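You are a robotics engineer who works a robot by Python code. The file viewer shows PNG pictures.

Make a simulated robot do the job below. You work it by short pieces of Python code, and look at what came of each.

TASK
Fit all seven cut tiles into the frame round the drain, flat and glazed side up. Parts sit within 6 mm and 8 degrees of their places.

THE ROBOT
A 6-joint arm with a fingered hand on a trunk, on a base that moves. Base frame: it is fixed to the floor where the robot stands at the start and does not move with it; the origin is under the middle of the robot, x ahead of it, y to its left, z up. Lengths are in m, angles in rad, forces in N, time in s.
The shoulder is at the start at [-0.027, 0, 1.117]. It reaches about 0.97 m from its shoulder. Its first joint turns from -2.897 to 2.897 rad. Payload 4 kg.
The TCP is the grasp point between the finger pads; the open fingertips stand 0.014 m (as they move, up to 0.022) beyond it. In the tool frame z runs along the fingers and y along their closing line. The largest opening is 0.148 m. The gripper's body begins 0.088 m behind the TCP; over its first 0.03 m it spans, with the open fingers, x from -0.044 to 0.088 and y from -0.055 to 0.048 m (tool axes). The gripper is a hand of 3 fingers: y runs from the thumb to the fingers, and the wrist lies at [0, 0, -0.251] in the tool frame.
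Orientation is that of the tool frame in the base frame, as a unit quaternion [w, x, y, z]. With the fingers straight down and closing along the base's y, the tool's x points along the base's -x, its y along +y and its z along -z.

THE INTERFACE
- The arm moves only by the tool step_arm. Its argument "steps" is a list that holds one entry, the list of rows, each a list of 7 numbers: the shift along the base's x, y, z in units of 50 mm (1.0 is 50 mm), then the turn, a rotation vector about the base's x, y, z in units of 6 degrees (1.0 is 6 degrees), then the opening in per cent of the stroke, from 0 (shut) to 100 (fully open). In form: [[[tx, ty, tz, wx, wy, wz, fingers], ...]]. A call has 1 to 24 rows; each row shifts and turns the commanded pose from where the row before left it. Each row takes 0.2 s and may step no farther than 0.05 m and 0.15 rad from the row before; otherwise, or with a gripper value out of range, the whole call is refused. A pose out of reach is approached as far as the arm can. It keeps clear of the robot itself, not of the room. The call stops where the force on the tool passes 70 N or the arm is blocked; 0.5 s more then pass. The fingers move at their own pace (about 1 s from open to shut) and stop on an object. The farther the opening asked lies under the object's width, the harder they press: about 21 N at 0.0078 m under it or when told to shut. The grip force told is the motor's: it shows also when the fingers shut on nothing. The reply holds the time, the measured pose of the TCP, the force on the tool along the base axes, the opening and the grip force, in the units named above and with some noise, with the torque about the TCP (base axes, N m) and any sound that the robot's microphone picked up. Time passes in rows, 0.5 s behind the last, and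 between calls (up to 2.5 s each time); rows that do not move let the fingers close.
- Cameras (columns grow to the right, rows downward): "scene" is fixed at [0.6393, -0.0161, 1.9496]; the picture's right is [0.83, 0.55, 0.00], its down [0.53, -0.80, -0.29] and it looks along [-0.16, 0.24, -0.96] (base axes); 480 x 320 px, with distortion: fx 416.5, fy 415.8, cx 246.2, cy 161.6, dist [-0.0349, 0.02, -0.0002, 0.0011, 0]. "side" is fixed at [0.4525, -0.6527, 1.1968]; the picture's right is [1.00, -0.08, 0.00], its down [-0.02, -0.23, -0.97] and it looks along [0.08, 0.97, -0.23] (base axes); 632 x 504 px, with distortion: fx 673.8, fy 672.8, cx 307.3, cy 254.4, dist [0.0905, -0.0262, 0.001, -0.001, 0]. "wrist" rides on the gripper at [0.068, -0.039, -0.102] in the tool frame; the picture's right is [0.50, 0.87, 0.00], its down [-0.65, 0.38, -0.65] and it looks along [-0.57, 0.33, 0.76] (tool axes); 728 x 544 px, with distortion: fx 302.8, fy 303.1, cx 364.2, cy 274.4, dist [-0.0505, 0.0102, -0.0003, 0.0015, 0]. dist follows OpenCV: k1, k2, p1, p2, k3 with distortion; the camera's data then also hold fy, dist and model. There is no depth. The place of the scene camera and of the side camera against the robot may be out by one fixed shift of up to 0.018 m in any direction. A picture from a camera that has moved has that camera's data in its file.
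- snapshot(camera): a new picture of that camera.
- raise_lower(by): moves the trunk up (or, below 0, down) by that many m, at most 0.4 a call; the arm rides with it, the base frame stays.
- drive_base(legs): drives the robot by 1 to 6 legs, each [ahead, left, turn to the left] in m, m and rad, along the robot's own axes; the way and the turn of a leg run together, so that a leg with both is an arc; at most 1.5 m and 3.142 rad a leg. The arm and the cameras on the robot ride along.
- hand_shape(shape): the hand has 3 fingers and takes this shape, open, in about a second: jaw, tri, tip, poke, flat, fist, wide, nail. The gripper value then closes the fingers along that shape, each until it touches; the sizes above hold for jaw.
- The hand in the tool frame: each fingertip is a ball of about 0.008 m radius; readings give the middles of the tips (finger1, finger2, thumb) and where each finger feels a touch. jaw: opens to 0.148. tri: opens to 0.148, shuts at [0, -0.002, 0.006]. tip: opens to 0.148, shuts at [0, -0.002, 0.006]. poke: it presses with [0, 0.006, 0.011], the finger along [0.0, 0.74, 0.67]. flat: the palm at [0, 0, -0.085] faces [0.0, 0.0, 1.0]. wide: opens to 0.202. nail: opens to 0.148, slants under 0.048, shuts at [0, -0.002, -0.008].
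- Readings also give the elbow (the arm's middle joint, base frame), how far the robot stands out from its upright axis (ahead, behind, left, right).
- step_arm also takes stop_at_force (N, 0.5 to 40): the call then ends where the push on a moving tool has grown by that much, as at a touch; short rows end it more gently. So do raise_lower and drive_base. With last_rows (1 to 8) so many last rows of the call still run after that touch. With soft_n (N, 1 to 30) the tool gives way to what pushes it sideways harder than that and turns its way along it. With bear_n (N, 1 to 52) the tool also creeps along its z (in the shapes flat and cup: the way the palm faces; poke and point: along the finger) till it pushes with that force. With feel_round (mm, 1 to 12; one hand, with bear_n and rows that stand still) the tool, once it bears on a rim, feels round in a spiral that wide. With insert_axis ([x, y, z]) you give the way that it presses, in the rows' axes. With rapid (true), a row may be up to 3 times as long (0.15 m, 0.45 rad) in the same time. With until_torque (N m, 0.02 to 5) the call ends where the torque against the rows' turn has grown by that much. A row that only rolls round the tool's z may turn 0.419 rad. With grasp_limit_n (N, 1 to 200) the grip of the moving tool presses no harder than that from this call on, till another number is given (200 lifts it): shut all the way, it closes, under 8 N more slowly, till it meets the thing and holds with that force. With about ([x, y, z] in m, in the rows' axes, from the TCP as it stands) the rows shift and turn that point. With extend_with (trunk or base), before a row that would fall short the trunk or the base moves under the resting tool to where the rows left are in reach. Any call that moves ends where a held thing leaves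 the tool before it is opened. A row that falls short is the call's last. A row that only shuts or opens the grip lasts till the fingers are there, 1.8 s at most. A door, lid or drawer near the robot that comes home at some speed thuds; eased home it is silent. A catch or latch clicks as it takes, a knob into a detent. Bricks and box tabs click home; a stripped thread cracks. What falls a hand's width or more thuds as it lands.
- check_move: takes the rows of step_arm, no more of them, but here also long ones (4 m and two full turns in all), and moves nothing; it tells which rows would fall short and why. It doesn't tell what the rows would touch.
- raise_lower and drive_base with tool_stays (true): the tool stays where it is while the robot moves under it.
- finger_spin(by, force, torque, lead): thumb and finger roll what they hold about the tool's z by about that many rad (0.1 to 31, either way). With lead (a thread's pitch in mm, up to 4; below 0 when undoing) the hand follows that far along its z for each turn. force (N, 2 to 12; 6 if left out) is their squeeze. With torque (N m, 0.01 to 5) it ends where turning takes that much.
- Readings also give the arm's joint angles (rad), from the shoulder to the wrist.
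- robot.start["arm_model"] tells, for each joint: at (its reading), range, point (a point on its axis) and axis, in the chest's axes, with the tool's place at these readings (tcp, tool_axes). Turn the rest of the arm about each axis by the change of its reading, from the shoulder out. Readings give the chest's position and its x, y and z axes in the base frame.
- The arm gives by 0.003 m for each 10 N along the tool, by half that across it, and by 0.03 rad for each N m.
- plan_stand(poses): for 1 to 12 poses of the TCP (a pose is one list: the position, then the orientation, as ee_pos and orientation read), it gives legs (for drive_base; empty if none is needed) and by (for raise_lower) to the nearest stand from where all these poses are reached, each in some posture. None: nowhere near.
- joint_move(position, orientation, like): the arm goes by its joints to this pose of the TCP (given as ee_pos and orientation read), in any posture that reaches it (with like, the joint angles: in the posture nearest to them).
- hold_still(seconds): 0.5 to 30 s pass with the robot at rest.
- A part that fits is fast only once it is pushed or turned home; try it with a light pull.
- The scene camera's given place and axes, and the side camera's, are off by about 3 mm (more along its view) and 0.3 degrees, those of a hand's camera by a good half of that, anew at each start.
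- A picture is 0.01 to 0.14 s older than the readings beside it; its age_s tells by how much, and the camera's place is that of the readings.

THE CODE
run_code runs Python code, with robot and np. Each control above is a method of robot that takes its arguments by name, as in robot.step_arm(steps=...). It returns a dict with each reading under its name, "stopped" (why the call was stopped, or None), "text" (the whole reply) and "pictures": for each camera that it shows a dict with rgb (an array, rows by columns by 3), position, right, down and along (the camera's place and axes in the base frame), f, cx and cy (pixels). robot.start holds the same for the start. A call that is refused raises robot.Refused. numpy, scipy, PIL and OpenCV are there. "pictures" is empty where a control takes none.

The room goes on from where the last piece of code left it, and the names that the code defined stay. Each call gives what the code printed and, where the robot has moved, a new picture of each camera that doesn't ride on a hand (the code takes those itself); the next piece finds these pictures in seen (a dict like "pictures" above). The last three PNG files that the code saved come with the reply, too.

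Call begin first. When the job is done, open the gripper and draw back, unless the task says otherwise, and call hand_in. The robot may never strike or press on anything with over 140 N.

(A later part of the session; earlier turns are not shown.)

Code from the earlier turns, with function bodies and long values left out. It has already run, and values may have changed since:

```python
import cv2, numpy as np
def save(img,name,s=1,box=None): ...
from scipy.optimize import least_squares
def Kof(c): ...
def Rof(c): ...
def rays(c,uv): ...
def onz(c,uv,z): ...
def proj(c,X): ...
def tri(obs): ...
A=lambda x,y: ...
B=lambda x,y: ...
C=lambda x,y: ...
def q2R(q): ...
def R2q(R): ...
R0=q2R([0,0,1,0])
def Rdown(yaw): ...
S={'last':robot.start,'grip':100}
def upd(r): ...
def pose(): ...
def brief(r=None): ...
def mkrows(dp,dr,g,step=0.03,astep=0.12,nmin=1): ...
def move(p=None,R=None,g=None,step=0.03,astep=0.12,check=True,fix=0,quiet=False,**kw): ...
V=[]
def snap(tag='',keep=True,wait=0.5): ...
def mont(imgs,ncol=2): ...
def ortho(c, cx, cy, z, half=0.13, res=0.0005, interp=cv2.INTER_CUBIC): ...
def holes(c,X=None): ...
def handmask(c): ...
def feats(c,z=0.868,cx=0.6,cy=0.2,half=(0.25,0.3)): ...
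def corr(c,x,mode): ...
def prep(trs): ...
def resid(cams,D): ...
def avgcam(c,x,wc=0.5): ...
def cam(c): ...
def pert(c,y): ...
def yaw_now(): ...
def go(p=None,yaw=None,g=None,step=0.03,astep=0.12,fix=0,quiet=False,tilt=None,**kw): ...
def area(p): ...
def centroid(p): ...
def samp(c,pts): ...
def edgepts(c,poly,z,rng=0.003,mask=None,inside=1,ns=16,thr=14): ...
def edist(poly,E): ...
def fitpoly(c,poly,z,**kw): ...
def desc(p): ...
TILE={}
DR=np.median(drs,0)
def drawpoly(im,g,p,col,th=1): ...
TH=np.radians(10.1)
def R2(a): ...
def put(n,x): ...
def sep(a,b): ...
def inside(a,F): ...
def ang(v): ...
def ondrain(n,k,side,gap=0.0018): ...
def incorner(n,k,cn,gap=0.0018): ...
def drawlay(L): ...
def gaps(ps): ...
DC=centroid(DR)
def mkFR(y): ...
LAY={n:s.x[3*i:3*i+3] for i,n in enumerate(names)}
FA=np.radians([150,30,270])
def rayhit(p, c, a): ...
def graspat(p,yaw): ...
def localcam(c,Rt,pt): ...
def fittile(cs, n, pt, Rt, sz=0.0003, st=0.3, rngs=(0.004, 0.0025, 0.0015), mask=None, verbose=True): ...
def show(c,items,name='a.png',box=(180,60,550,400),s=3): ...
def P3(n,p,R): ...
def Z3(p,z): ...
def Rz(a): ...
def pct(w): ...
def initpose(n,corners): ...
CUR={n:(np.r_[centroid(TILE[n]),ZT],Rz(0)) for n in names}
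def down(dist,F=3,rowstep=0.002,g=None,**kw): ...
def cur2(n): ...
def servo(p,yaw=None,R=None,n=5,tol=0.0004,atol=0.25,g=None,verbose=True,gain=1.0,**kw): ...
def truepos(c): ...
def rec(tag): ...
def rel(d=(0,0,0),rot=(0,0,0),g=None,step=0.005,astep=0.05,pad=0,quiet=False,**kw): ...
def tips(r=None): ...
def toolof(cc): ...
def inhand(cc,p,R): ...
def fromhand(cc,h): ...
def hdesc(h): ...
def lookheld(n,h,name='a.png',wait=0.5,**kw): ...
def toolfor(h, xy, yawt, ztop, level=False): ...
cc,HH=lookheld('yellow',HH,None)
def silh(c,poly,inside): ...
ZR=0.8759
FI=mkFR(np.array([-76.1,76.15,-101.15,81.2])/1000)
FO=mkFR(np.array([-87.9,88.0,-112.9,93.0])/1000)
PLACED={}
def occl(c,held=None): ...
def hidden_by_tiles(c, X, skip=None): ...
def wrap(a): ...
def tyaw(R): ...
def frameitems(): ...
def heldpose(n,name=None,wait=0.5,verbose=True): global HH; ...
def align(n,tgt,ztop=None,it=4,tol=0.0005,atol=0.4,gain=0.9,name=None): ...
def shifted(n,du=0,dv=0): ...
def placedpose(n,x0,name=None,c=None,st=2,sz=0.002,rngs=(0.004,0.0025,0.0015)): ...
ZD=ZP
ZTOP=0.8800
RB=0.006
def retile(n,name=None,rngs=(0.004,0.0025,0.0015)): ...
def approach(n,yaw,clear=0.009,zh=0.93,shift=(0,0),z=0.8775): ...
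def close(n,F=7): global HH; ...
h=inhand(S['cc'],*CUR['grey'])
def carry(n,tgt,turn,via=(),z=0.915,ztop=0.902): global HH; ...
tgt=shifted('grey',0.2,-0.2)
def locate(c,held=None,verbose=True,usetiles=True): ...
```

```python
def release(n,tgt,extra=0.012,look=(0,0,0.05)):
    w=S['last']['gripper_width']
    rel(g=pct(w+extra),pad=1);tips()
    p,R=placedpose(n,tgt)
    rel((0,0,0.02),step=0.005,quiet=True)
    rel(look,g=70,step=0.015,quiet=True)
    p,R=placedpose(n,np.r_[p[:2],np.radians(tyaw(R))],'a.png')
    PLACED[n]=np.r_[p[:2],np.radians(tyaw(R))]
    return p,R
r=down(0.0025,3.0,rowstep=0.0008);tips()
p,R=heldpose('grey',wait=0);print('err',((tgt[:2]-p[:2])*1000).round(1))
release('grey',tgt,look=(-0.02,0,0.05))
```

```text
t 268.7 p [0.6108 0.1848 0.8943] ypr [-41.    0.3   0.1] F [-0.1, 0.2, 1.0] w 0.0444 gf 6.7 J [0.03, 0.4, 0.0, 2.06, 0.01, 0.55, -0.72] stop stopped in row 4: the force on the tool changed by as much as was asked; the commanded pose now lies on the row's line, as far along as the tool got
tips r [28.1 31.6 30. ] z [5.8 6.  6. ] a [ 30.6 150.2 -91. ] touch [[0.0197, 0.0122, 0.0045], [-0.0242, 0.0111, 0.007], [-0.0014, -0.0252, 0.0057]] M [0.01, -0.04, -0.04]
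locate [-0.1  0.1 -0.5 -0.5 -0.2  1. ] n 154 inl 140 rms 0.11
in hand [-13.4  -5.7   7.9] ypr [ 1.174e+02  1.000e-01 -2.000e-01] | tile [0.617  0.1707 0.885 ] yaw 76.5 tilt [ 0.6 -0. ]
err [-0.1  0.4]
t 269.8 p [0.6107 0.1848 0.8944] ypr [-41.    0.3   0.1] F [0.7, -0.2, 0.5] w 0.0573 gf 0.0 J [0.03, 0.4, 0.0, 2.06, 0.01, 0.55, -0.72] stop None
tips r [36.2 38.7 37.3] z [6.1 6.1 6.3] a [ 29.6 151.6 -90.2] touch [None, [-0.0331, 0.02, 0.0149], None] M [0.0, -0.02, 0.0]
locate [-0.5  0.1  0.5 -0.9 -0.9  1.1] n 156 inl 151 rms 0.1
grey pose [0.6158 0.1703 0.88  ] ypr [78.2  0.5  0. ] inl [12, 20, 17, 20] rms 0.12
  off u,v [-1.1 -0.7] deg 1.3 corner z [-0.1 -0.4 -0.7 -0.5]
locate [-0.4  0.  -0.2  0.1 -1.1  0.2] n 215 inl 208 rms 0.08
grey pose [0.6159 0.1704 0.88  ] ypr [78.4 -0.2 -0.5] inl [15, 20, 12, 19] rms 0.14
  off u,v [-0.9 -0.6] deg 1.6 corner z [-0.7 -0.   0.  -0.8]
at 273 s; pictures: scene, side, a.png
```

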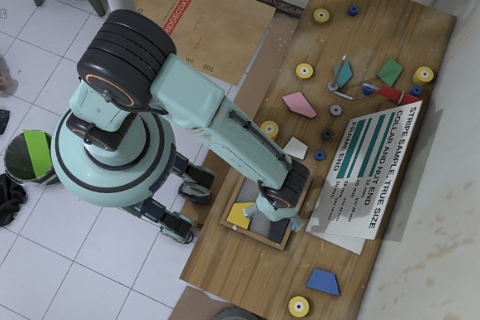

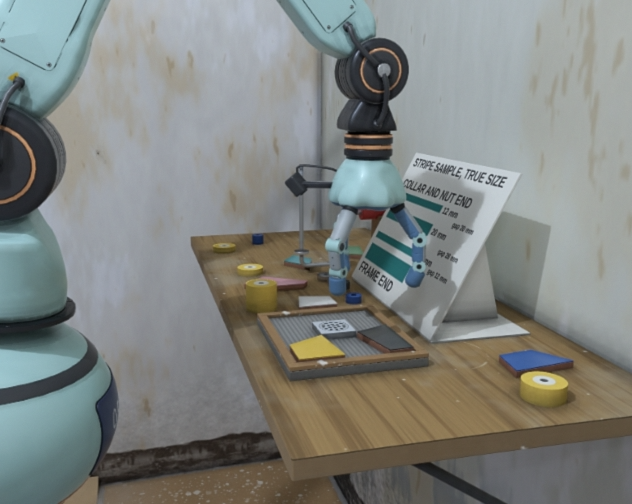

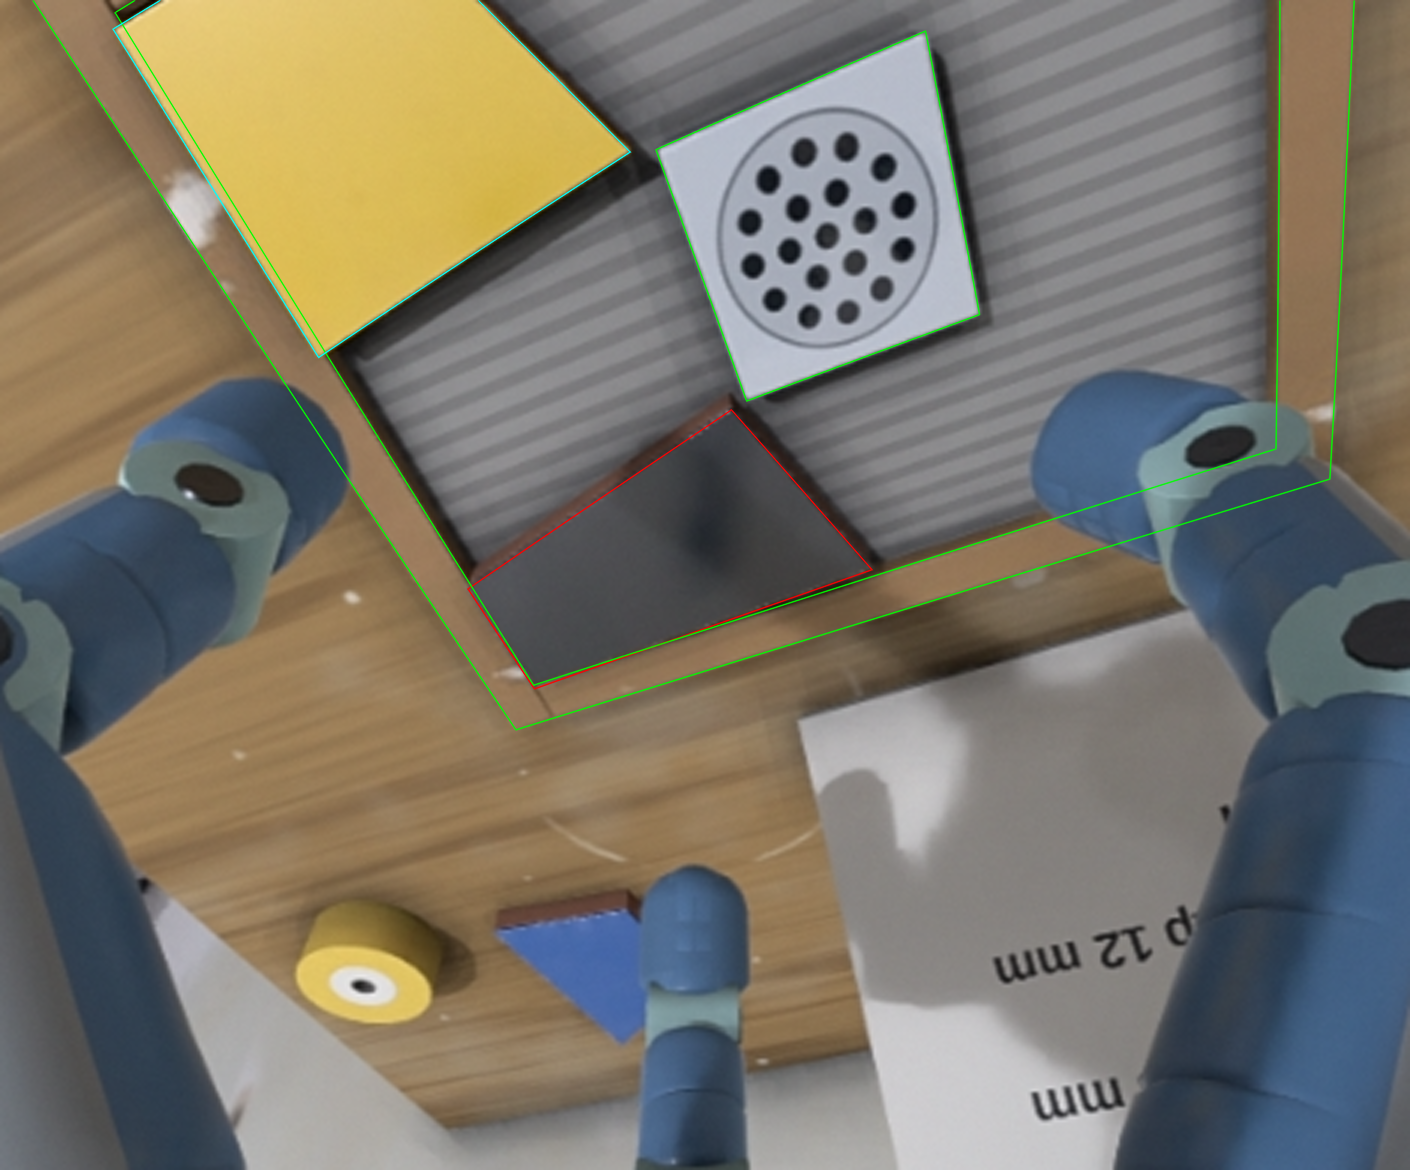

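```python
go([0.575,0.16,0.95],-75,step=0.015)
r=upd(robot.hand_shape(shape='poke'));print(r['text'])
r=rel(g=100,pad=1);print(r['fingertips'])
c=snap(keep=False);save(c['rgb'],'a.png',1.5)
```

```text
t 274.7 p [0.5753 0.1596 0.9503] ypr [-75.3  -0.4   0.1] F [-0.3, -0.1, 0.2] w 0.1015 gf 0.1 J [0.08, 0.2, 0.0, 2.18, 0.02, 0.62, -0.18] stop None
t: 276.3
ee_pos: [0.5757, 0.1596, 0.9504]
orientation: [0.003, 0.61, 0.793, 0.003]
ft_force: [0.6, 0.8, -0.2]
moment: [0.01, 0.03, 0.02]
gripper_width: 0.0
gripper_force: 0.0
shape: poke
fingertips: [[0.0156, 0.0092, -0.0316], [-0.0152, 0.009, -0.0312], [0.0002, 0.0044, 0.0049]]
joint angles: [0.08, 0.197, 0.0, 2.178, 0.023, 0.62, -0.176]
elbow: [0.3379, 0.138, 1.4559]
trunk travel left (down, up): [-0.268, 0.049]
robot x, y, heading: [0.2074, 0.1272, 0.181]
stands out: [0.419, 0.283, 0.358, 0.26]
chest position: [0.1524, 0.1137, 1.1213]
chest axes: [[0.9741, 0.1777, -0.1395], [-0.1794, 0.9838, 0.0], [0.1373, 0.025, 0.9902]]
t 276.8 p [0.5757 0.1596 0.9504] ypr [-75.1  -0.5   0.1] F [0.3, 0.6, -0.6] w 0.0 gf 0.2 J [0.08, 0.2, 0.0, 2.18, 0.02, 0.62, -0.18] stop None
[[0.0157, 0.0095, -0.0317], [-0.0159, 0.0092, -0.0326], [-0.0002, 0.0002, 0.0062]]
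at 277 s; pictures: scene, side, a.png
```

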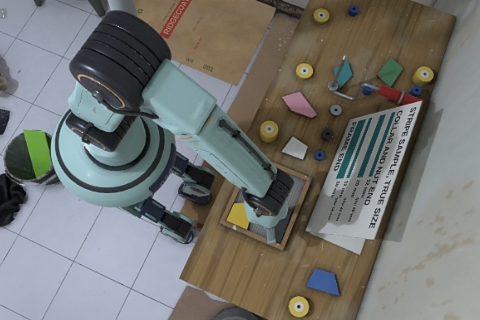

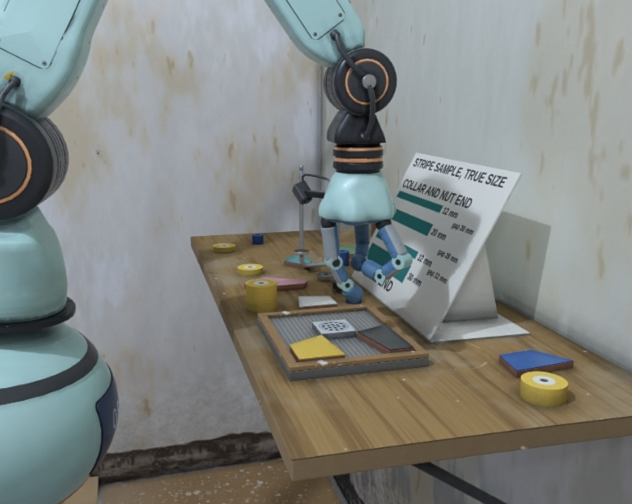

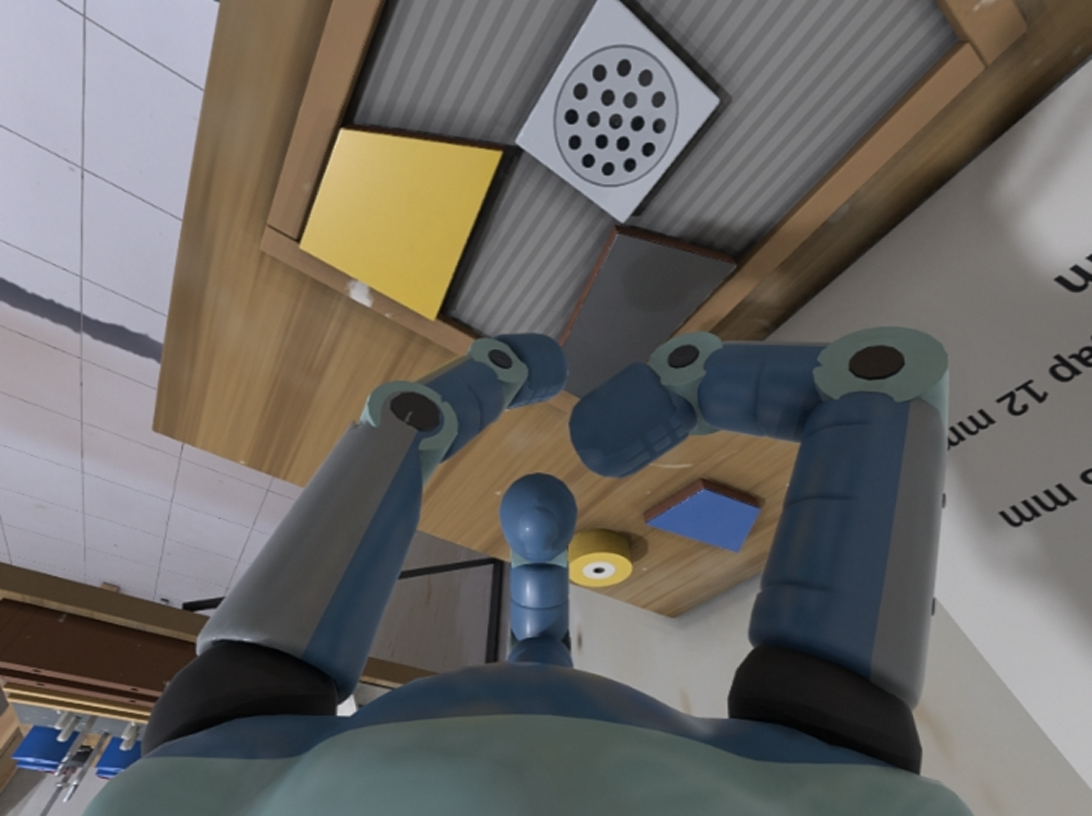

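```python
def edgeinfo(n,k,t=0.5):
    p=put(n,PLACED[n]);a,b=p[k],p[(k+1)%len(p)];d=(b-a)/np.linalg.norm(b-a);return a+(b-a)*t,np.array([d[1],-d[0]])
def push(n,k,t,dirdeg,dist,yaw=None,off=0.014,z=0.8882,F=4,zh=0.912):
    m,nr=edgeinfo(n,k,t);d=np.array([np.cos(np.radians(dirdeg)),np.sin(np.radians(dirdeg))])
    gap=(off-0.008)/abs(d@nr)
    s0=m+nr*0.008-d*gap
    yaw=dirdeg-90 if yaw is None else yaw
    go([*s0,zh],yaw,step=0.01,astep=0.12,quiet=True)
    c=locate(cam(snap(keep=False,wait=0)),verbose=False);pe,Re=toolof(c)
    r=rel(np.r_[s0,z]-pe,step=0.003,stop_at_force=4,quiet=True)
    if r['stopped']: print('touched on the way down');brief();tips();rel((0,0,0.0007),quiet=True)
    r=rel(np.r_[d*(gap+dist),0],step=0.001,stop_at_force=F);tips()
    rel(np.r_[-d*0.005,0],quiet=True)
    rel((0,0,zh-z),step=0.008,quiet=True)
def occl(c,held=None):
    m=np.ones(c['rgb'].shape[:2],np.uint8)
    r=c['rd'];t=np.array(r['fingertips']);rr=np.hypot(t[:,0],t[:,1])
    pe,Re=toolof(c)
    if r['shape']=='poke':
        cv2.fillPoly(m,[np.array([(120,440),(240,250),(310,215),(440,212),(640,210),(640,440)])],0)
    else:
      for k in range(3):
        u=t[k,:2]/rr[k]
        knu=0.066+(rr[k]-0.038)*0.15
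        chain=[(rr[k],0.0065),(max(rr[k]+0.013*min(1,(0.085-rr[k])/0.045),0),-0.008),(knu,-0.038),(0.04,-0.088)]
        for (r0,z0),(r1,z1) in zip(chain[:-1],chain[1:]):
            for s_ in np.linspace(0,1,10):
                X=pe+Re.apply([*(u*(r0+(r1-r0)*s_)),z0+(z1-z0)*s_]);d=(X-c['position'])@Rof(c)[2]
                uv=proj(c,X)[0];cv2.circle(m,tuple(np.clip(uv,-2000,2000).astype(int).tolist()),int(303*0.0125/d),0,-1)
    m[435:]=0
    if held is not None:
        n,p,R=held;a=P3(n,p,R);uv=proj(c,np.vstack([a,a+R.apply([0,0,-0.01])]))
        h=np.ones_like(m);cv2.fillConvexPoly(h,cv2.convexHull(uv.astype(np.int32)),0);m&=cv2.erode(h,np.ones((7,7),np.uint8))
    return m
def survey(ns=None,name='a.png',update=True):
    c=locate(cam(snap(keep=False)),usetiles=False);S['cc']=c;it=[]
    for n in (ns or list(PLACED)):
        x0=PLACED[n]
        p,R=fittile(c,n,np.r_[x0[:2],ZTOP],Rz(np.degrees(x0[2])),sz=0.001,st=1,verbose=True,rngs=(0.004,0.0025,0.0015),mask=c['mask'])
        d=(p[:2]-LAY[n][:2])@R2(TH)*1000
        print('    off u,v',d.round(1),'deg %.1f'%wrap(tyaw(R)-np.degrees(LAY[n][2])),'corner z',((P3(n,p,R)[:,2]-ZTOP)*1000).round(1))
        if update: PLACED[n]=np.r_[p[:2],np.radians(tyaw(R))]
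        it.append((P3(n,p,R),(255,0,0)))
    if name: show(c,it+frameitems()[:3],name,box=(130,0,600,390))
push('grey',0,0.42,12,0.005)
rel((0,0,0.04),step=0.015);survey()
```

```text
t 283.5 p [0.5935 0.1641 0.8878] ypr [-77.8   0.2  -0.1] F [-1.4, -1.5, 0.4] w 0.0 gf 0.1 J [0.07, 0.37, 0.0, 2.14, 0.02, 0.49, -0.12] stop None
tips r [18.4 18.4  1.9] z [-31.7 -32.6   5.8] a [  31.2  149.9 -122. ] touch [None, None, [0.0018, 0.0049, 0.0099]] M [0.0, 0.04, 0.02]
t 286.0 p [0.5902 0.1623 0.9515] ypr [-77.8   0.1  -0.1] F [0.6, 0.6, -0.2] w 0.0 gf 0.1 J [0.08, 0.22, 0.0, 2.12, 0.02, 0.65, -0.12] stop None
locate [-0.6 -0.2  0.1 -0.3 -0.4 -0. ] n 144 inl 135 rms 0.08
yellow pose [0.5212 0.1385 0.8799] ypr [ 1.699e+02 -1.000e-01  1.000e-01] inl [20, 20, 20, 20] rms 0.05
    off u,v [ 0.4 -1.8] deg -0.0 corner z [-0.2 -0.1 -0.  -0.1]
grey pose [0.6188 0.1707 0.8797] ypr [76.3  0.5 -0.1] inl [7, 0, 2, 20] rms 0.13
    off u,v [ 2.  -0.9] deg -0.6 corner z [-0.1 -0.2 -0.5 -0.5]
at 286 s; pictures: scene, side, a.png
```

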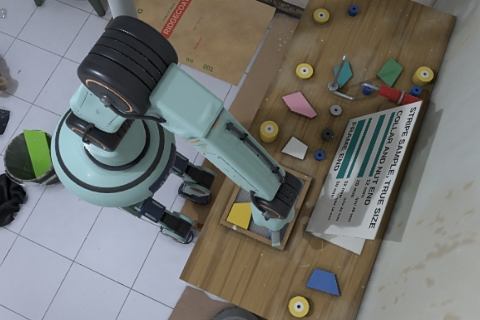

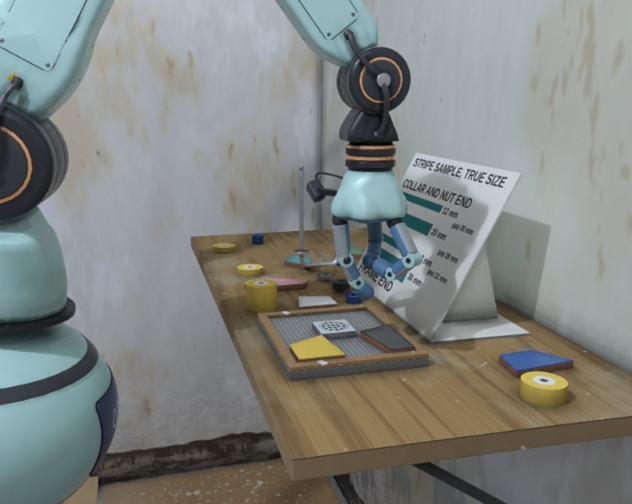

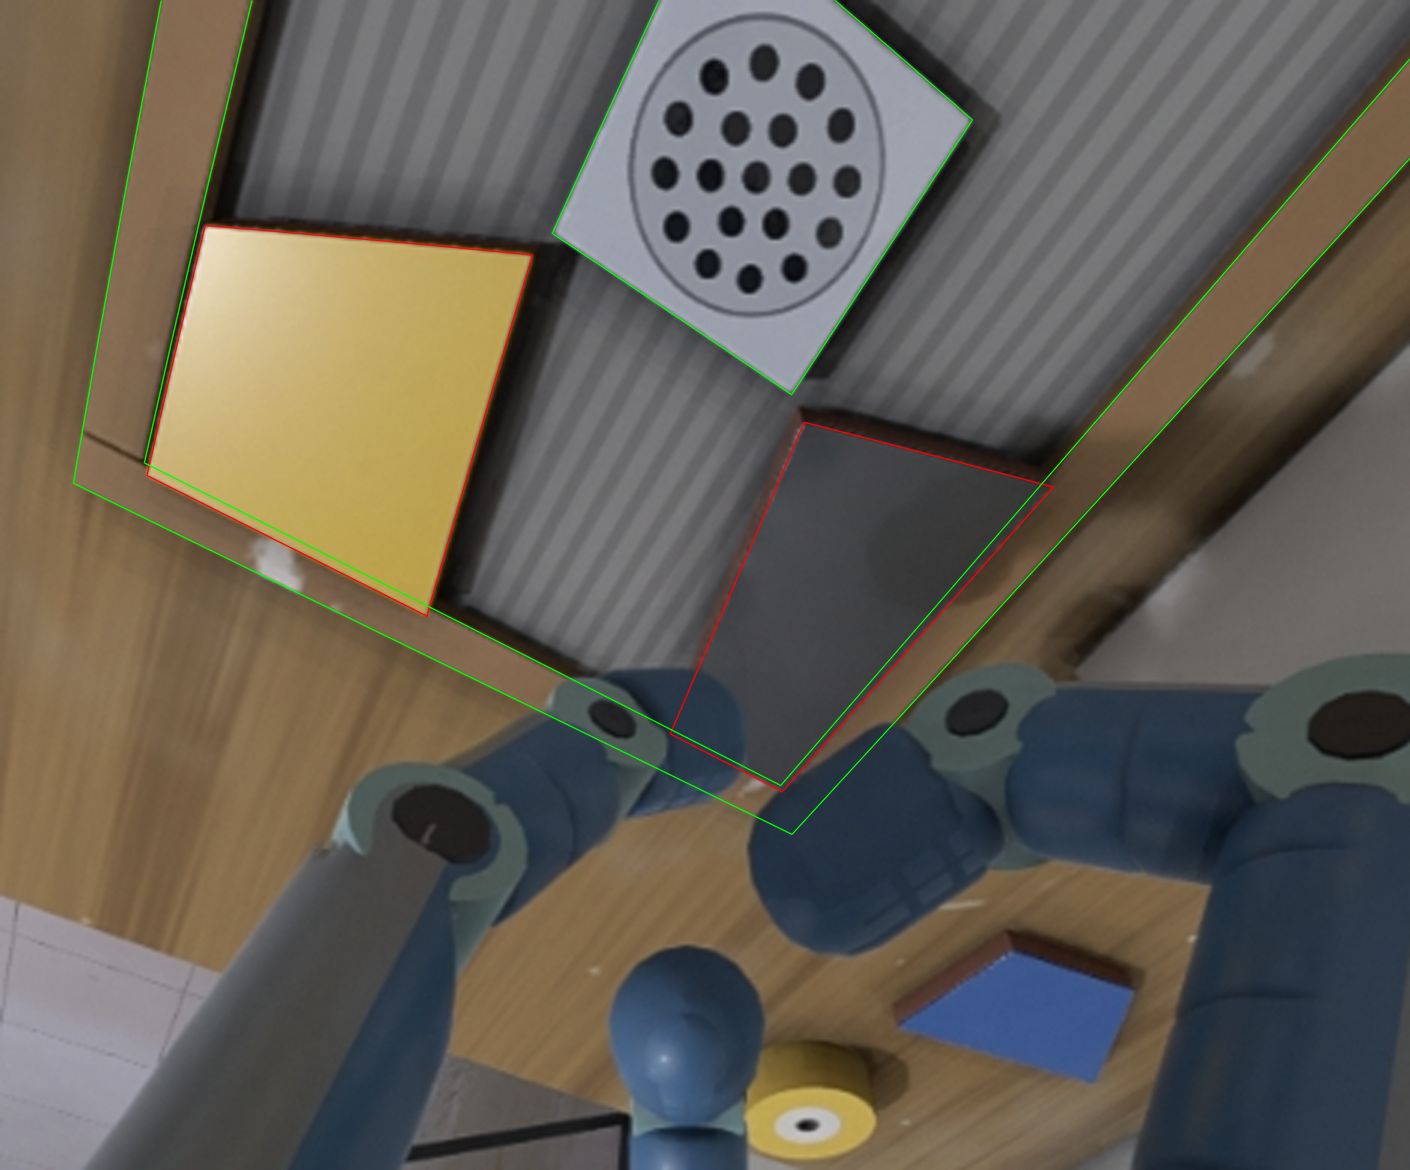

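```python
push('grey',3,0.5,290,0.0035,yaw=-125)
push('yellow',1,0.5,190,0.005,yaw=70)
go([0.56,0.16,0.96],-20,step=0.015)
upd(robot.hand_shape(shape='jaw'));S['grip']=100
survey()
```

```text
t 293.1 p [0.6064 0.2133 0.8891] ypr [-125.3   -0.2   -0.2] F [-0.5, 1.3, 0.7] w 0.0 gf 0.1 J [-0.04, 0.4, 0.0, 2.07, -0.02, 0.53, 0.85] stop None
tips r [18.4 18.4  0.8] z [-31.7 -32.6   6. ] a [  31.2  149.9 -113.2] touch [None, None, [-0.0037, 0.0048, 0.0056]] M [0.02, 0.01, -0.01]
t 306.1 p [0.5493 0.1496 0.8893] ypr [69.5 -0.4  0.3] F [2.2, 1.1, 0.7] w 0.0 gf 0.0 J [0.1, 0.3, 0.0, 2.3, 0.04, 0.41, -2.74] stop None
tips r [18.4 18.4  0.7] z [-31.7 -32.6   5.9] a [  31.2  149.9 -116.6] touch [None, None, [0.0039, 0.0034, 0.0068]] M [0.0, -0.03, 0.01]
t 310.9 p [0.5586 0.1607 0.9572] ypr [-19.9   0.4  -0.1] F [0.2, 0.0, -0.6] w 0.0 gf 0.1 J [0.08, 0.16, 0.0, 2.22, 0.02, 0.64, -1.13] stop None
locate [ 0.5  0.   0.5  0.2 -0.2  1.4] n 275 inl 258 rms 0.08
yellow pose [0.519  0.1382 0.8797] ypr [ 1.7e+02  1.0e-01 -3.0e-01] inl [20, 20, 20, 20] rms 0.05
    off u,v [-1.7 -1.7] deg 0.0 corner z [-0.1 -0.2 -0.6 -0.4]
grey pose [0.6184 0.17   0.8804] ypr [76.7  0.8 -0.6] inl [10, 20, 20, 20] rms 0.11
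    off u,v [ 1.5 -1.5] deg -0.1 corner z [ 0.6  1.   0.5 -0.3]
at 312 s; pictures: scene, side, a.png
```

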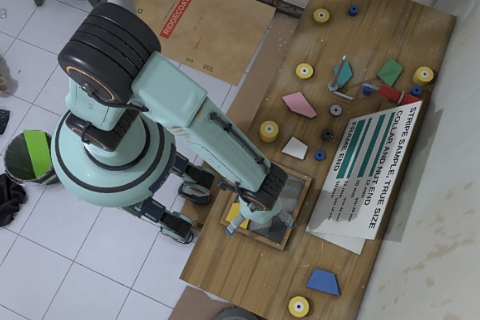

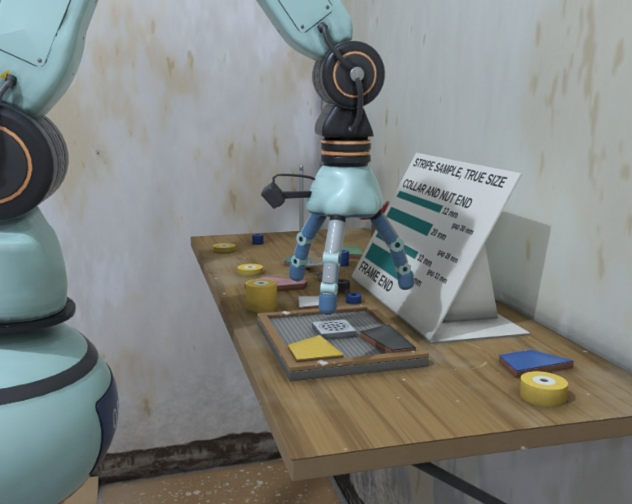

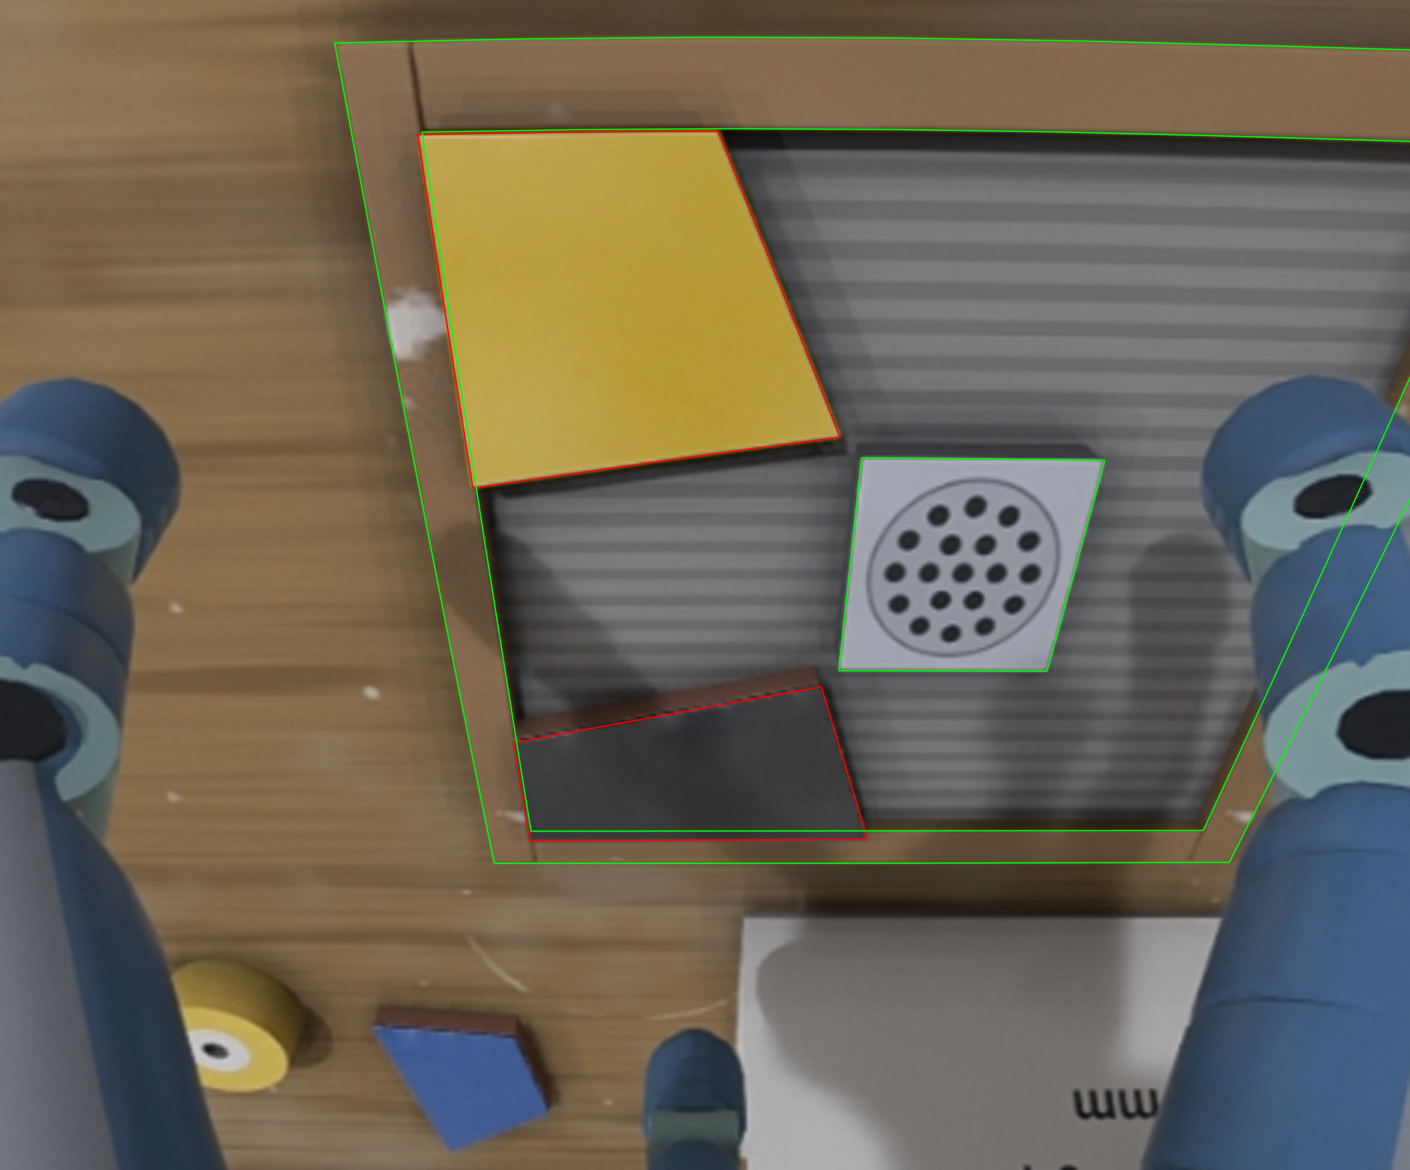

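```python
def grasps(poly,dr=0.006,marg=0.006):
    c0=centroid(poly);e=np.roll(poly,-1,0)-poly;L=np.linalg.norm(e,axis=1);t=e/L[:,None];nr=np.c_[t[:,1],-t[:,0]]
    gx=np.arange(-0.018,0.0181,0.0005);Cc=c0+np.stack(np.meshgrid(gx,gx),-1).reshape(-1,2)
    out=[]
    for yaw in range(0,120,2):
        rs=[];ks=[];ms=[];an=[]
        for a in FA+np.radians(yaw):
            d=np.array([np.cos(a),np.sin(a)]);dn=nr@d
            r=np.where(dn>1e-6,(((poly[None]-Cc[:,None])*nr).sum(-1)+RB)/np.maximum(dn,1e-6),9);k=r.argmin(1);r=r.min(1)
            s_=((Cc+d*r[:,None]-poly[k])*t[k]).sum(1)
            rs.append(r);ks.append(k);ms.append(np.minimum(s_,L[k]-s_));an.append(np.degrees(np.arcsin(t[k]@d)))
        rs,ks,ms,an=map(np.array,(rs,ks,ms,an))
        ok=(np.ptp(rs,axis=0)<dr)&(ms.min(0)>marg)
        for es in set(map(tuple,ks.T[ok])):
            idx=np.nonzero(ok&(ks.T==es).all(1))[0];i=idx[np.ptp(rs[:,idx],axis=0).argmin()]
            out.append(dict(yaw=yaw,edges=[int(k) for k in es],ang=an[:,i].round().astype(int).tolist(),r=(rs[:,i]*1000).round(1).tolist(),marg=(ms[:,i]*1000).round().astype(int).tolist(),dc=((Cc[i]-c0)*1000).round(1).tolist()))
    return out
for n in ['blue','white','pink','teal','green']:
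    print(n,'turn',round(wrap(np.degrees(LAY[n][2]))))
    for dr in (0.003,0.007):
        gs=grasps(TILE[n],dr)
        for es in set(tuple(sorted(g_['edges'])) for g_ in gs):
            g_=min([g_ for g_ in gs if tuple(sorted(g_['edges']))==es],key=lambda g_:max(np.abs(g_['ang'])))
            if max(np.abs(g_['ang']))<46: print('  ',dr,g_)
```

```text
blue turn -98
   0.003 {'yaw': 48, 'edges': [1, 0, 2], 'ang': [14, -30, 30], 'r': [34.9, 34.7, 34.7], 'marg': [23, 9, 33], 'dc': [-5.5, 0.5]}
   0.003 {'yaw': 108, 'edges': [2, 0, 3], 'ang': [-30, 30, -26], 'r': [34.7, 34.9, 35.1], 'marg': [28, 15, 24], 'dc': [4.0, 3.5]}
   0.007 {'yaw': 48, 'edges': [1, 0, 2], 'ang': [14, -30, 30], 'r': [34.9, 34.7, 34.7], 'marg': [23, 9, 33], 'dc': [-5.5, 0.5]}
   0.007 {'yaw': 20, 'edges': [1, 3, 2], 'ang': [-14, 6, 2], 'r': [37.4, 37.0, 31.7], 'marg': [7, 6, 39], 'dc': [-3.0, 3.0]}
   0.007 {'yaw': 108, 'edges': [2, 0, 3], 'ang': [-30, 30, -26], 'r': [34.7, 34.9, 35.1], 'marg': [28, 15, 24], 'dc': [4.0, 3.5]}
white turn 179
   0.003 {'yaw': 34, 'edges': [1, 0, 2], 'ang': [7, -23, 23], 'r': [31.9, 31.9, 32.2], 'marg': [27, 12, 17], 'dc': [-0.5, 1.0]}
   0.003 {'yaw': 92, 'edges': [2, 0, 3], 'ang': [-39, 35, -9], 'r': [36.8, 37.1, 34.6], 'marg': [10, 6, 17], 'dc': [1.0, 0.0]}
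   0.007 {'yaw': 34, 'edges': [1, 0, 2], 'ang': [7, -23, 23], 'r': [31.9, 31.9, 32.2], 'marg': [27, 12, 17], 'dc': [-0.5, 1.0]}
   0.007 {'yaw': 118, 'edges': [2, 1, 3], 'ang': [-13, -29, 17], 'r': [29.9, 36.9, 36.5], 'marg': [26, 6, 7], 'dc': [0.0, 0.5]}
   0.007 {'yaw': 94, 'edges': [2, 0, 3], 'ang': [-37, 37, -7], 'r': [36.8, 36.7, 33.2], 'marg': [13, 6, 19], 'dc': [2.0, 1.0]}
pink turn 34
   0.003 {'yaw': 14, 'edges': [1, 0, 3], 'ang': [22, -22, 2], 'r': [36.5, 35.2, 35.4], 'marg': [21, 35, 6], 'dc': [-10.5, 2.0]}
   0.003 {'yaw': 54, 'edges': [2, 0, 3], 'ang': [-42, 18, 42], 'r': [38.6, 38.5, 39.0], 'marg': [15, 16, 27], 'dc': [-7.0, -4.0]}
   0.007 {'yaw': 14, 'edges': [1, 0, 3], 'ang': [22, -22, 2], 'r': [36.5, 35.2, 35.4], 'marg': [21, 35, 6], 'dc': [-10.5, 2.0]}
   0.007 {'yaw': 54, 'edges': [2, 0, 3], 'ang': [-42, 18, 42], 'r': [38.6, 38.5, 39.0], 'marg': [15, 16, 27], 'dc': [-7.0, -4.0]}
teal turn 144
   0.003 {'yaw': 82, 'edges': [1, 0, 2], 'ang': [6, -43, 1], 'r': [32.4, 35.1, 34.7], 'marg': [15, 6, 6], 'dc': [-4.0, 8.5]}
   0.003 {'yaw': 48, 'edges': [1, 3, 2], 'ang': [-28, 32, -33], 'r': [34.3, 35.4, 32.7], 'marg': [6, 20, 27], 'dc': [2.0, 0.0]}
   0.007 {'yaw': 100, 'edges': [1, 0, 2], 'ang': [24, -25, 19], 'r': [28.5, 35.3, 32.8], 'marg': [32, 24, 6], 'dc': [-2.0, -2.0]}
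   0.007 {'yaw': 48, 'edges': [1, 3, 2], 'ang': [-28, 32, -33], 'r': [34.3, 35.4, 32.7], 'marg': [6, 20, 27], 'dc': [2.0, 0.0]}
green turn 24
   0.003 {'yaw': 56, 'edges': [1, 0, 3], 'ang': [32, 10, -32], 'r': [36.6, 36.4, 36.3], 'marg': [21, 23, 30], 'dc': [0.5, 7.5]}
   0.003 {'yaw': 116, 'edges': [2, 1, 3], 'ang': [10, -28, 28], 'r': [35.5, 35.7, 35.3], 'marg': [26, 31, 23], 'dc': [-0.5, -7.0]}
   0.007 {'yaw': 56, 'edges': [1, 0, 3], 'ang': [32, 10, -32], 'r': [36.6, 36.4, 36.3], 'marg': [21, 23, 30], 'dc': [0.5, 7.5]}
   0.007 {'yaw': 116, 'edges': [2, 1, 3], 'ang': [10, -28, 28], 'r': [35.5, 35.7, 35.3], 'marg': [26, 31, 23], 'dc': [-0.5, -7.0]}
at 312 s; pictures: none, as the robot has not moved
```

```python
def T(*o): 
    X,e=tri([(cam(V[i]),np.array(uv,float)) for i,uv in o]);print(X.round(4),np.abs(e).max());return X
print('roll1');a=T((26,(976-728,644-544)),(27,(378,1124-1088)),(28,(1187-728,1181-1088)))
print('spacer1');a=T((26,(991-728,796-544)),(27,(176,1210-1088)),(28,(1040-728,1321-1088)))
print('knob');a=T((26,(1052-728,805-544)),(27,(226,1286-1088)),(28,(1096-728,1359-1088)))
print('washer');a=T((26,(1127-728,810-544)),(27,(282,1351-1088)),(20,(987-728,205)))
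print('collar');a=T((20,(970-728,173)),(21,(362,745-544)),(22,(1104-728,608-544)),(25,(341,827-544)))
print('rodtop');a=T((20,(903-728,265)),(21,(363,840-544)),(22,(1114-728,648-544)),(18,(1221-728,200)))
print('roll2');a=T((20,(911-728,83)),(21,(287,735-544)),(22,(1196-728,624-544)),(25,(250,782-544)))
print('spacer2');a=T((20,(1067-728,186)),(23,(228,91)),(24,(1028-728,257)),(25,(442,777-544)))
print('spacer3');a=T((20,(1162-728,228)),(23,(280,255)),(24,(1172-728,275)))
print('roll4');a=T((20,(1207-728,192)),(23,(350,266)),(24,(1220-728,211)))
print('elbow low');a=T((20,(1023-728,192)),(21,(412,720-544)),(25,(409,811-544)))
print('elbow high');a=T((20,(1016-728,240)),(21,(436,752-544)),(25,(425,882-544)))
print('handle');a=T((20,(1052-728,266)),(21,(478,741-544)),(25,(474,882-544)))
```

```text
roll1
[0.4579 0.3688 0.8997] 1.2
spacer1
[0.6078 0.3921 0.8679] 0.6
knob
[0.5967 0.4552 0.8703] 1.1
washer
[0.577  0.5334 0.8663] 0.8
collar
[0.535  0.5728 0.9004] 1.0
rodtop
[0.5352 0.5728 1.0598] 3.2
roll2
[0.4391 0.5891 0.8694] 1.3
spacer2
[0.6208 0.6374 0.8844] 1.1
spacer3
[0.7359 0.695  0.8974] 0.7
roll4
[0.7342 0.7608 0.8866] 0.3
elbow low
[0.5975 0.5883 0.8814] 5.0
elbow high
[0.6074 0.5865 0.9673] 2.3
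handle
[0.6506 0.5911 0.9672] 2.5
at 312 s; pictures: none, as the robot has not moved
```

```python
CYL=dict(roll1=(0.4579,0.3688,0.0245,0.859,0.900),spacer1=(0.6078,0.3921,0.013,0.859,0.869),knob=(0.5967,0.4552,0.016,0.859,0.872),washer=(0.577,0.5334,0.016,0.859,0.867),
 collar=(0.535,0.5728,0.0145,0.895,0.901),rod=(0.535,0.5728,0.0045,0.878,1.066),roll2=(0.4391,0.5891,0.0245,0.859,0.870),spacer2=(0.6208,0.6374,0.013,0.859,0.885),spacer3=(0.7359,0.695,0.013,0.859,0.898),
 roll4=(0.7342,0.7608,0.0245,0.859,0.887),roll3=(0.762,0.028,0.0245,0.859,0.880))
CAP=dict(wire1=((0.535,0.5728,0.880),(0.603,0.586,0.880),0.0045),wire2=((0.603,0.586,0.880),(0.605,0.586,0.968),0.0045),wire3=((0.605,0.586,0.968),(0.65,0.592,0.968),0.0045),handle=((0.65,0.592,0.968),(0.78,0.615,0.968),0.017))
def handpts(rt):
    # spheres (tool frame x,y,z,radius) for tip radius rt
    out=[]
    for a in np.radians([30,150,270]):
        u=np.array([np.cos(a),np.sin(a)])
        ch=[(rt,0.006,0.0095),(rt+0.017*min(1.2,(0.085-rt)/0.05),-0.009,0.0105),(0.061+(rt-0.034)*0.3,-0.045,0.012),(0.046,-0.088,0.012)]
        for p,q in zip(ch[:-1],ch[1:]):
            for s_ in np.linspace(0,1,6):
                v=np.array(p)*(1-s_)+np.array(q)*s_;out.append([*(u*v[0]),v[1],v[2]])
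    for a in np.radians(np.arange(0,360,15)):
        for z,r_ in((-0.098,0.048),(-0.12,0.044),(-0.145,0.03),(-0.18,0.025),(-0.21,0.028)): out.append([r_*np.cos(a),r_*np.sin(a),z,0.010])
    out.append([0.078,-0.045,-0.113,0.026]);out.append([0.06,-0.035,-0.135,0.015])
    return np.array(out)
def clearance(p,R,rt,skip=(),top=4):
    Hs=handpts(rt);X=R.apply(Hs[:,:3])+p;out={}
    for k,(x,y,r_,z0,z1) in CYL.items():
        dr=np.hypot(X[:,0]-x,X[:,1]-y)-r_;dz=np.maximum(z0-X[:,2],X[:,2]-z1)
        out[k]=(np.where((dr>0)&(dz>0),np.hypot(dr,dz),np.maximum(dr,dz))-Hs[:,3]).min()
    for k,(a,b,r_) in CAP.items():
        a,b=np.array(a),np.array(b);t=np.clip((X-a)@(b-a)/((b-a)@(b-a)),0,1);out[k]=(np.linalg.norm(X-a-t[:,None]*(b-a),axis=1)-r_-Hs[:,3]).min()
    q=(X[:,:2]-DC)@R2(TH);dr=np.linalg.norm(np.maximum(0,np.maximum(np.array([-0.088,-0.113])-q,q-np.array([0.088,0.093]))),axis=1);dz=np.maximum(0,X[:,2]-0.877)
    out['frame']=(np.hypot(dr,dz)-Hs[:,3]).min()
    o=np.array([0.683,0.194,0.861]);e1=np.array([-0.058,0.331,0]);e2=np.array([0.116,0.02,0.232])
    s1=np.clip((X-o)@e1/(e1@e1),0,1);s2=np.clip((X-o)@e2/(e2@e2),0,1);out['sign']=(np.linalg.norm(X-o-s1[:,None]*e1-s2[:,None]*e2,axis=1)-Hs[:,3]).min()
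    out['wall']=(-(X[:,:2]-np.array([0.892,0.082]))@R2(TH)[:,0]-Hs[:,3]).min()
    return [(k,round(v*1000)) for k,v in sorted(out.items(),key=lambda kv:kv[1]) if k not in skip][:top]
for n,lst in dict(white=[(34,(-0.5,1),32),(118,(0,0.5),37),(92,(1,0),37)],pink=[(14,(-10.5,2),36.5)],blue=[(20,(-3,3),37.4),(48,(-5.5,.5),35),(108,(4,3.5),35)],teal=[(100,(-2,-2),35.3),(48,(2,0),35.4),(82,(-4,8.5),35)],green=[(116,(-.5,-7),35.7),(56,(.5,7.5),36.6)]).items():
    for y,dc,r_ in lst:
        for k in(0,-120,-240):
            print(n,y+k,clearance(np.r_[centroid(TILE[n])+np.array(dc)/1000,0.875],Rdown(y+k),r_/1000+0.007))
```

```text
white 34 [('roll1', -9), ('frame', 5), ('knob', 20), ('spacer1', 28)]
white -86 [('roll1', -9), ('frame', 5), ('knob', 20), ('spacer1', 28)]
white -206 [('roll1', -9), ('frame', 5), ('knob', 20), ('spacer1', 28)]
white 118 [('frame', -1), ('spacer1', 0), ('roll1', 14), ('knob', 30)]
white -2 [('frame', -1), ('spacer1', 0), ('roll1', 14), ('knob', 30)]
white -122 [('frame', -1), ('spacer1', 0), ('roll1', 14), ('knob', 30)]
white 92 [('spacer1', 1), ('frame', 8), ('roll1', 40), ('sign', 43)]
white -28 [('spacer1', 1), ('frame', 8), ('roll1', 40), ('sign', 43)]
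white -148 [('spacer1', 1), ('frame', 8), ('roll1', 40), ('sign', 43)]
pink 14 [('collar', 17), ('rod', 23), ('wire1', 31), ('roll1', 35)]
pink -106 [('collar', 17), ('rod', 23), ('wire1', 31), ('roll1', 35)]
pink -226 [('collar', 17), ('rod', 23), ('wire1', 31), ('roll1', 35)]
blue 20 [('roll3', 17), ('sign', 40), ('wall', 42), ('frame', 55)]
blue -100 [('sign', -20), ('roll3', 17), ('wall', 42), ('frame', 55)]
blue -220 [('wall', -8), ('roll3', 17), ('sign', 40), ('frame', 55)]
blue 48 [('roll3', 40), ('sign', 41), ('wall', 48), ('frame', 60)]
blue -72 [('sign', 17), ('roll3', 40), ('wall', 48), ('frame', 60)]
blue -192 [('wall', -10), ('roll3', 40), ('sign', 41), ('frame', 60)]
blue 108 [('roll3', 2), ('wall', 14), ('sign', 37), ('frame', 81)]
blue -12 [('roll3', 2), ('wall', 21), ('sign', 37), ('frame', 81)]
blue -132 [('roll3', 2), ('wall', 21), ('sign', 29), ('frame', 81)]
teal 100 [('wire2', -3), ('wire3', -3), ('collar', 0), ('rod', 8)]
teal -20 [('collar', 0), ('rod', 8), ('spacer2', 10), ('wire1', 11)]
teal -140 [('collar', 0), ('rod', 8), ('spacer2', 10), ('wire1', 11)]
teal 48 [('rod', -8), ('wire2', 8), ('wire1', 9), ('wire3', 25)]
teal -72 [('wire2', 8), ('wire1', 9), ('rod', 10), ('wire3', 25)]
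teal -192 [('wire2', 8), ('wire1', 9), ('rod', 10), ('wire3', 25)]
teal 82 [('rod', 0), ('spacer2', 10), ('wire2', 17), ('wire3', 17)]
teal -38 [('spacer2', 10), ('rod', 18), ('collar', 26), ('roll2', 28)]
teal -158 [('spacer2', 10), ('rod', 18), ('collar', 26), ('roll2', 28)]
green 116 [('roll4', 3), ('spacer2', 9), ('handle', 23), ('spacer3', 37)]
green -4 [('roll4', 3), ('spacer2', 9), ('spacer3', 37), ('handle', 48)]
green -124 [('roll4', 3), ('spacer2', 9), ('spacer3', 37), ('handle', 48)]
green 56 [('handle', 13), ('spacer3', 14), ('wire3', 25), ('roll4', 36)]
green -64 [('spacer3', 14), ('roll4', 36), ('spacer2', 51), ('handle', 65)]
green -184 [('wall', 13), ('spacer3', 14), ('roll4', 36), ('spacer2', 51)]
at 312 s; pictures: none, as the robot has not moved
```

```python
def approach2(n,yaw0,dc,rt,zh=0.935,z=0.873,tol=0.0008):
    # yaw0, dc: the grasp for the tile as first measured; it follows the tile if that has moved
    def goal(p,R):
        a=tyaw(R);return p[:2]+R2(np.radians(a))@np.array(dc)/1000,yaw0+a
    xy,yaw=goal(*CUR[n]);g=pct(2*(rt-0.008))
    print('clear',clearance(np.r_[xy,0.875],Rdown(yaw),rt))
    go([*xy,zh],yaw,g=g,step=0.012)
    p,R=retile(n);CUR[n]=(p,R);xy,yaw=goal(p,R)
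    go([*xy,0.902],yaw,step=0.006,quiet=True)
    for zz in(0.893,0.888,0.888):
        p,R=retile(n);xy,yaw=goal(p,R);pe,Re=toolof(S['cc']);d=np.r_[xy,zz]-pe
        print(' err',(d*1000).round(1))
        if np.linalg.norm(d)<tol: break
        r=rel(d,np.degrees((Rdown(yaw)*Re.inv()).as_rotvec()),step=0.004,quiet=True,stop_at_force=4)
        if r['stopped']: print(r['stopped']);tips();return
    p,R=retile(n);xy,yaw=goal(p,R);pe,Re=toolof(S['cc'])
    d=np.r_[xy,z]-pe;print('last step',(d*1000).round(1))
    r=rel(d,step=0.002,stop_at_force=4);tips()
    p,R=retile(n,'a.png');print(hdesc(inhand(S['cc'],p,R)));CUR[n]=(p,R)
    pe,Re=toolof(S['cc']);h=[rayhit(P3(n,p,R)[:,:2],pe[:2],a+np.radians(tyaw(Re*R0.inv()))) for a in FA];print([(round(k[0]*1000,1),int(k[1]),round(k[2]*1000),round(k[3])) for k in h])
go([0.53,0.30,0.97],-70,g=60,step=0.02)
approach2('white',-122,(-0.5,1.7),0.0415)
```

```text
t 314.5 p [0.5316 0.2995 0.97  ] ypr [-70.   -0.2   0.1] F [-0.1, 0.1, -0.2] w 0.0886 gf 0.1 J [-0.31, 0.16, 0.0, 2.17, -0.07, 0.68, 0.2] stop None
clear [('frame', 1), ('spacer1', 2), ('roll1', 15), ('knob', 30)]
t 316.5 p [0.5424 0.3756 0.9357] ypr [-1.22e+02  1.00e-01 -3.00e-01] F [-0.1, 0.1, 0.0] w 0.0675 gf 0.0 J [-0.46, 0.34, 0.0, 2.02, -0.1, 0.67, 1.27] stop None
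white pose [0.5434 0.3726 0.8681] ypr [0. 0. 0.] inl [20, 20, 20, 20] rms 0.06
white pose [0.5434 0.373  0.8679] ypr [-0.1  0.   0.1] inl [20, 20, 20, 20] rms 0.05
 err [ 0.2  1.4 -8.4]
white pose [0.5426 0.3724 0.8684] ypr [-0.  0.  0.] inl [20, 20, 20, 20] rms 0.06
 err [-0.1 -0.5 -5.7]
white pose [0.5438 0.3733 0.8679] ypr [-0.  -0.   0.2] inl [20, 20, 20, 20] rms 0.05
 err [-0.5  0.6  1.1]
white pose [0.5438 0.3728 0.8682] ypr [0.  0.  0.1] inl [20, 20, 20, 20] rms 0.04
last step [  0.   -0.5 -15.4]
t 325.0 p [0.5425 0.3741 0.8756] ypr [-122.4   -0.3    0. ] F [0.3, -0.1, 2.1] w 0.0674 gf 0.1 J [-0.44, 0.46, 0.0, 2.05, -0.13, 0.51, 1.3] stop None
tips r [41.7 41.  42.6] z [6.4 5.7 6.5] a [ 30.8 149.2 -89.7] touch [[0.0371, 0.0208, 0.0154], [-0.0372, 0.0179, 0.0154], [-0.0016, -0.0457, 0.0151]] M [-0.03, -0.02, 0.01]
white pose [0.5428 0.3725 0.8683] ypr [-0.1 -0.   0.1] inl [20, 20, 20, 20] rms 0.05
in hand [-0.1  1.1  6.9] ypr [122.2   0.   -0.3]
[(np.float64(37.4), 3, 6, 16), (np.float64(30.4), 2, 25, -14), (np.float64(35.9), 1, 6, -29)]
at 326 s; pictures: scene, side, a.png
```

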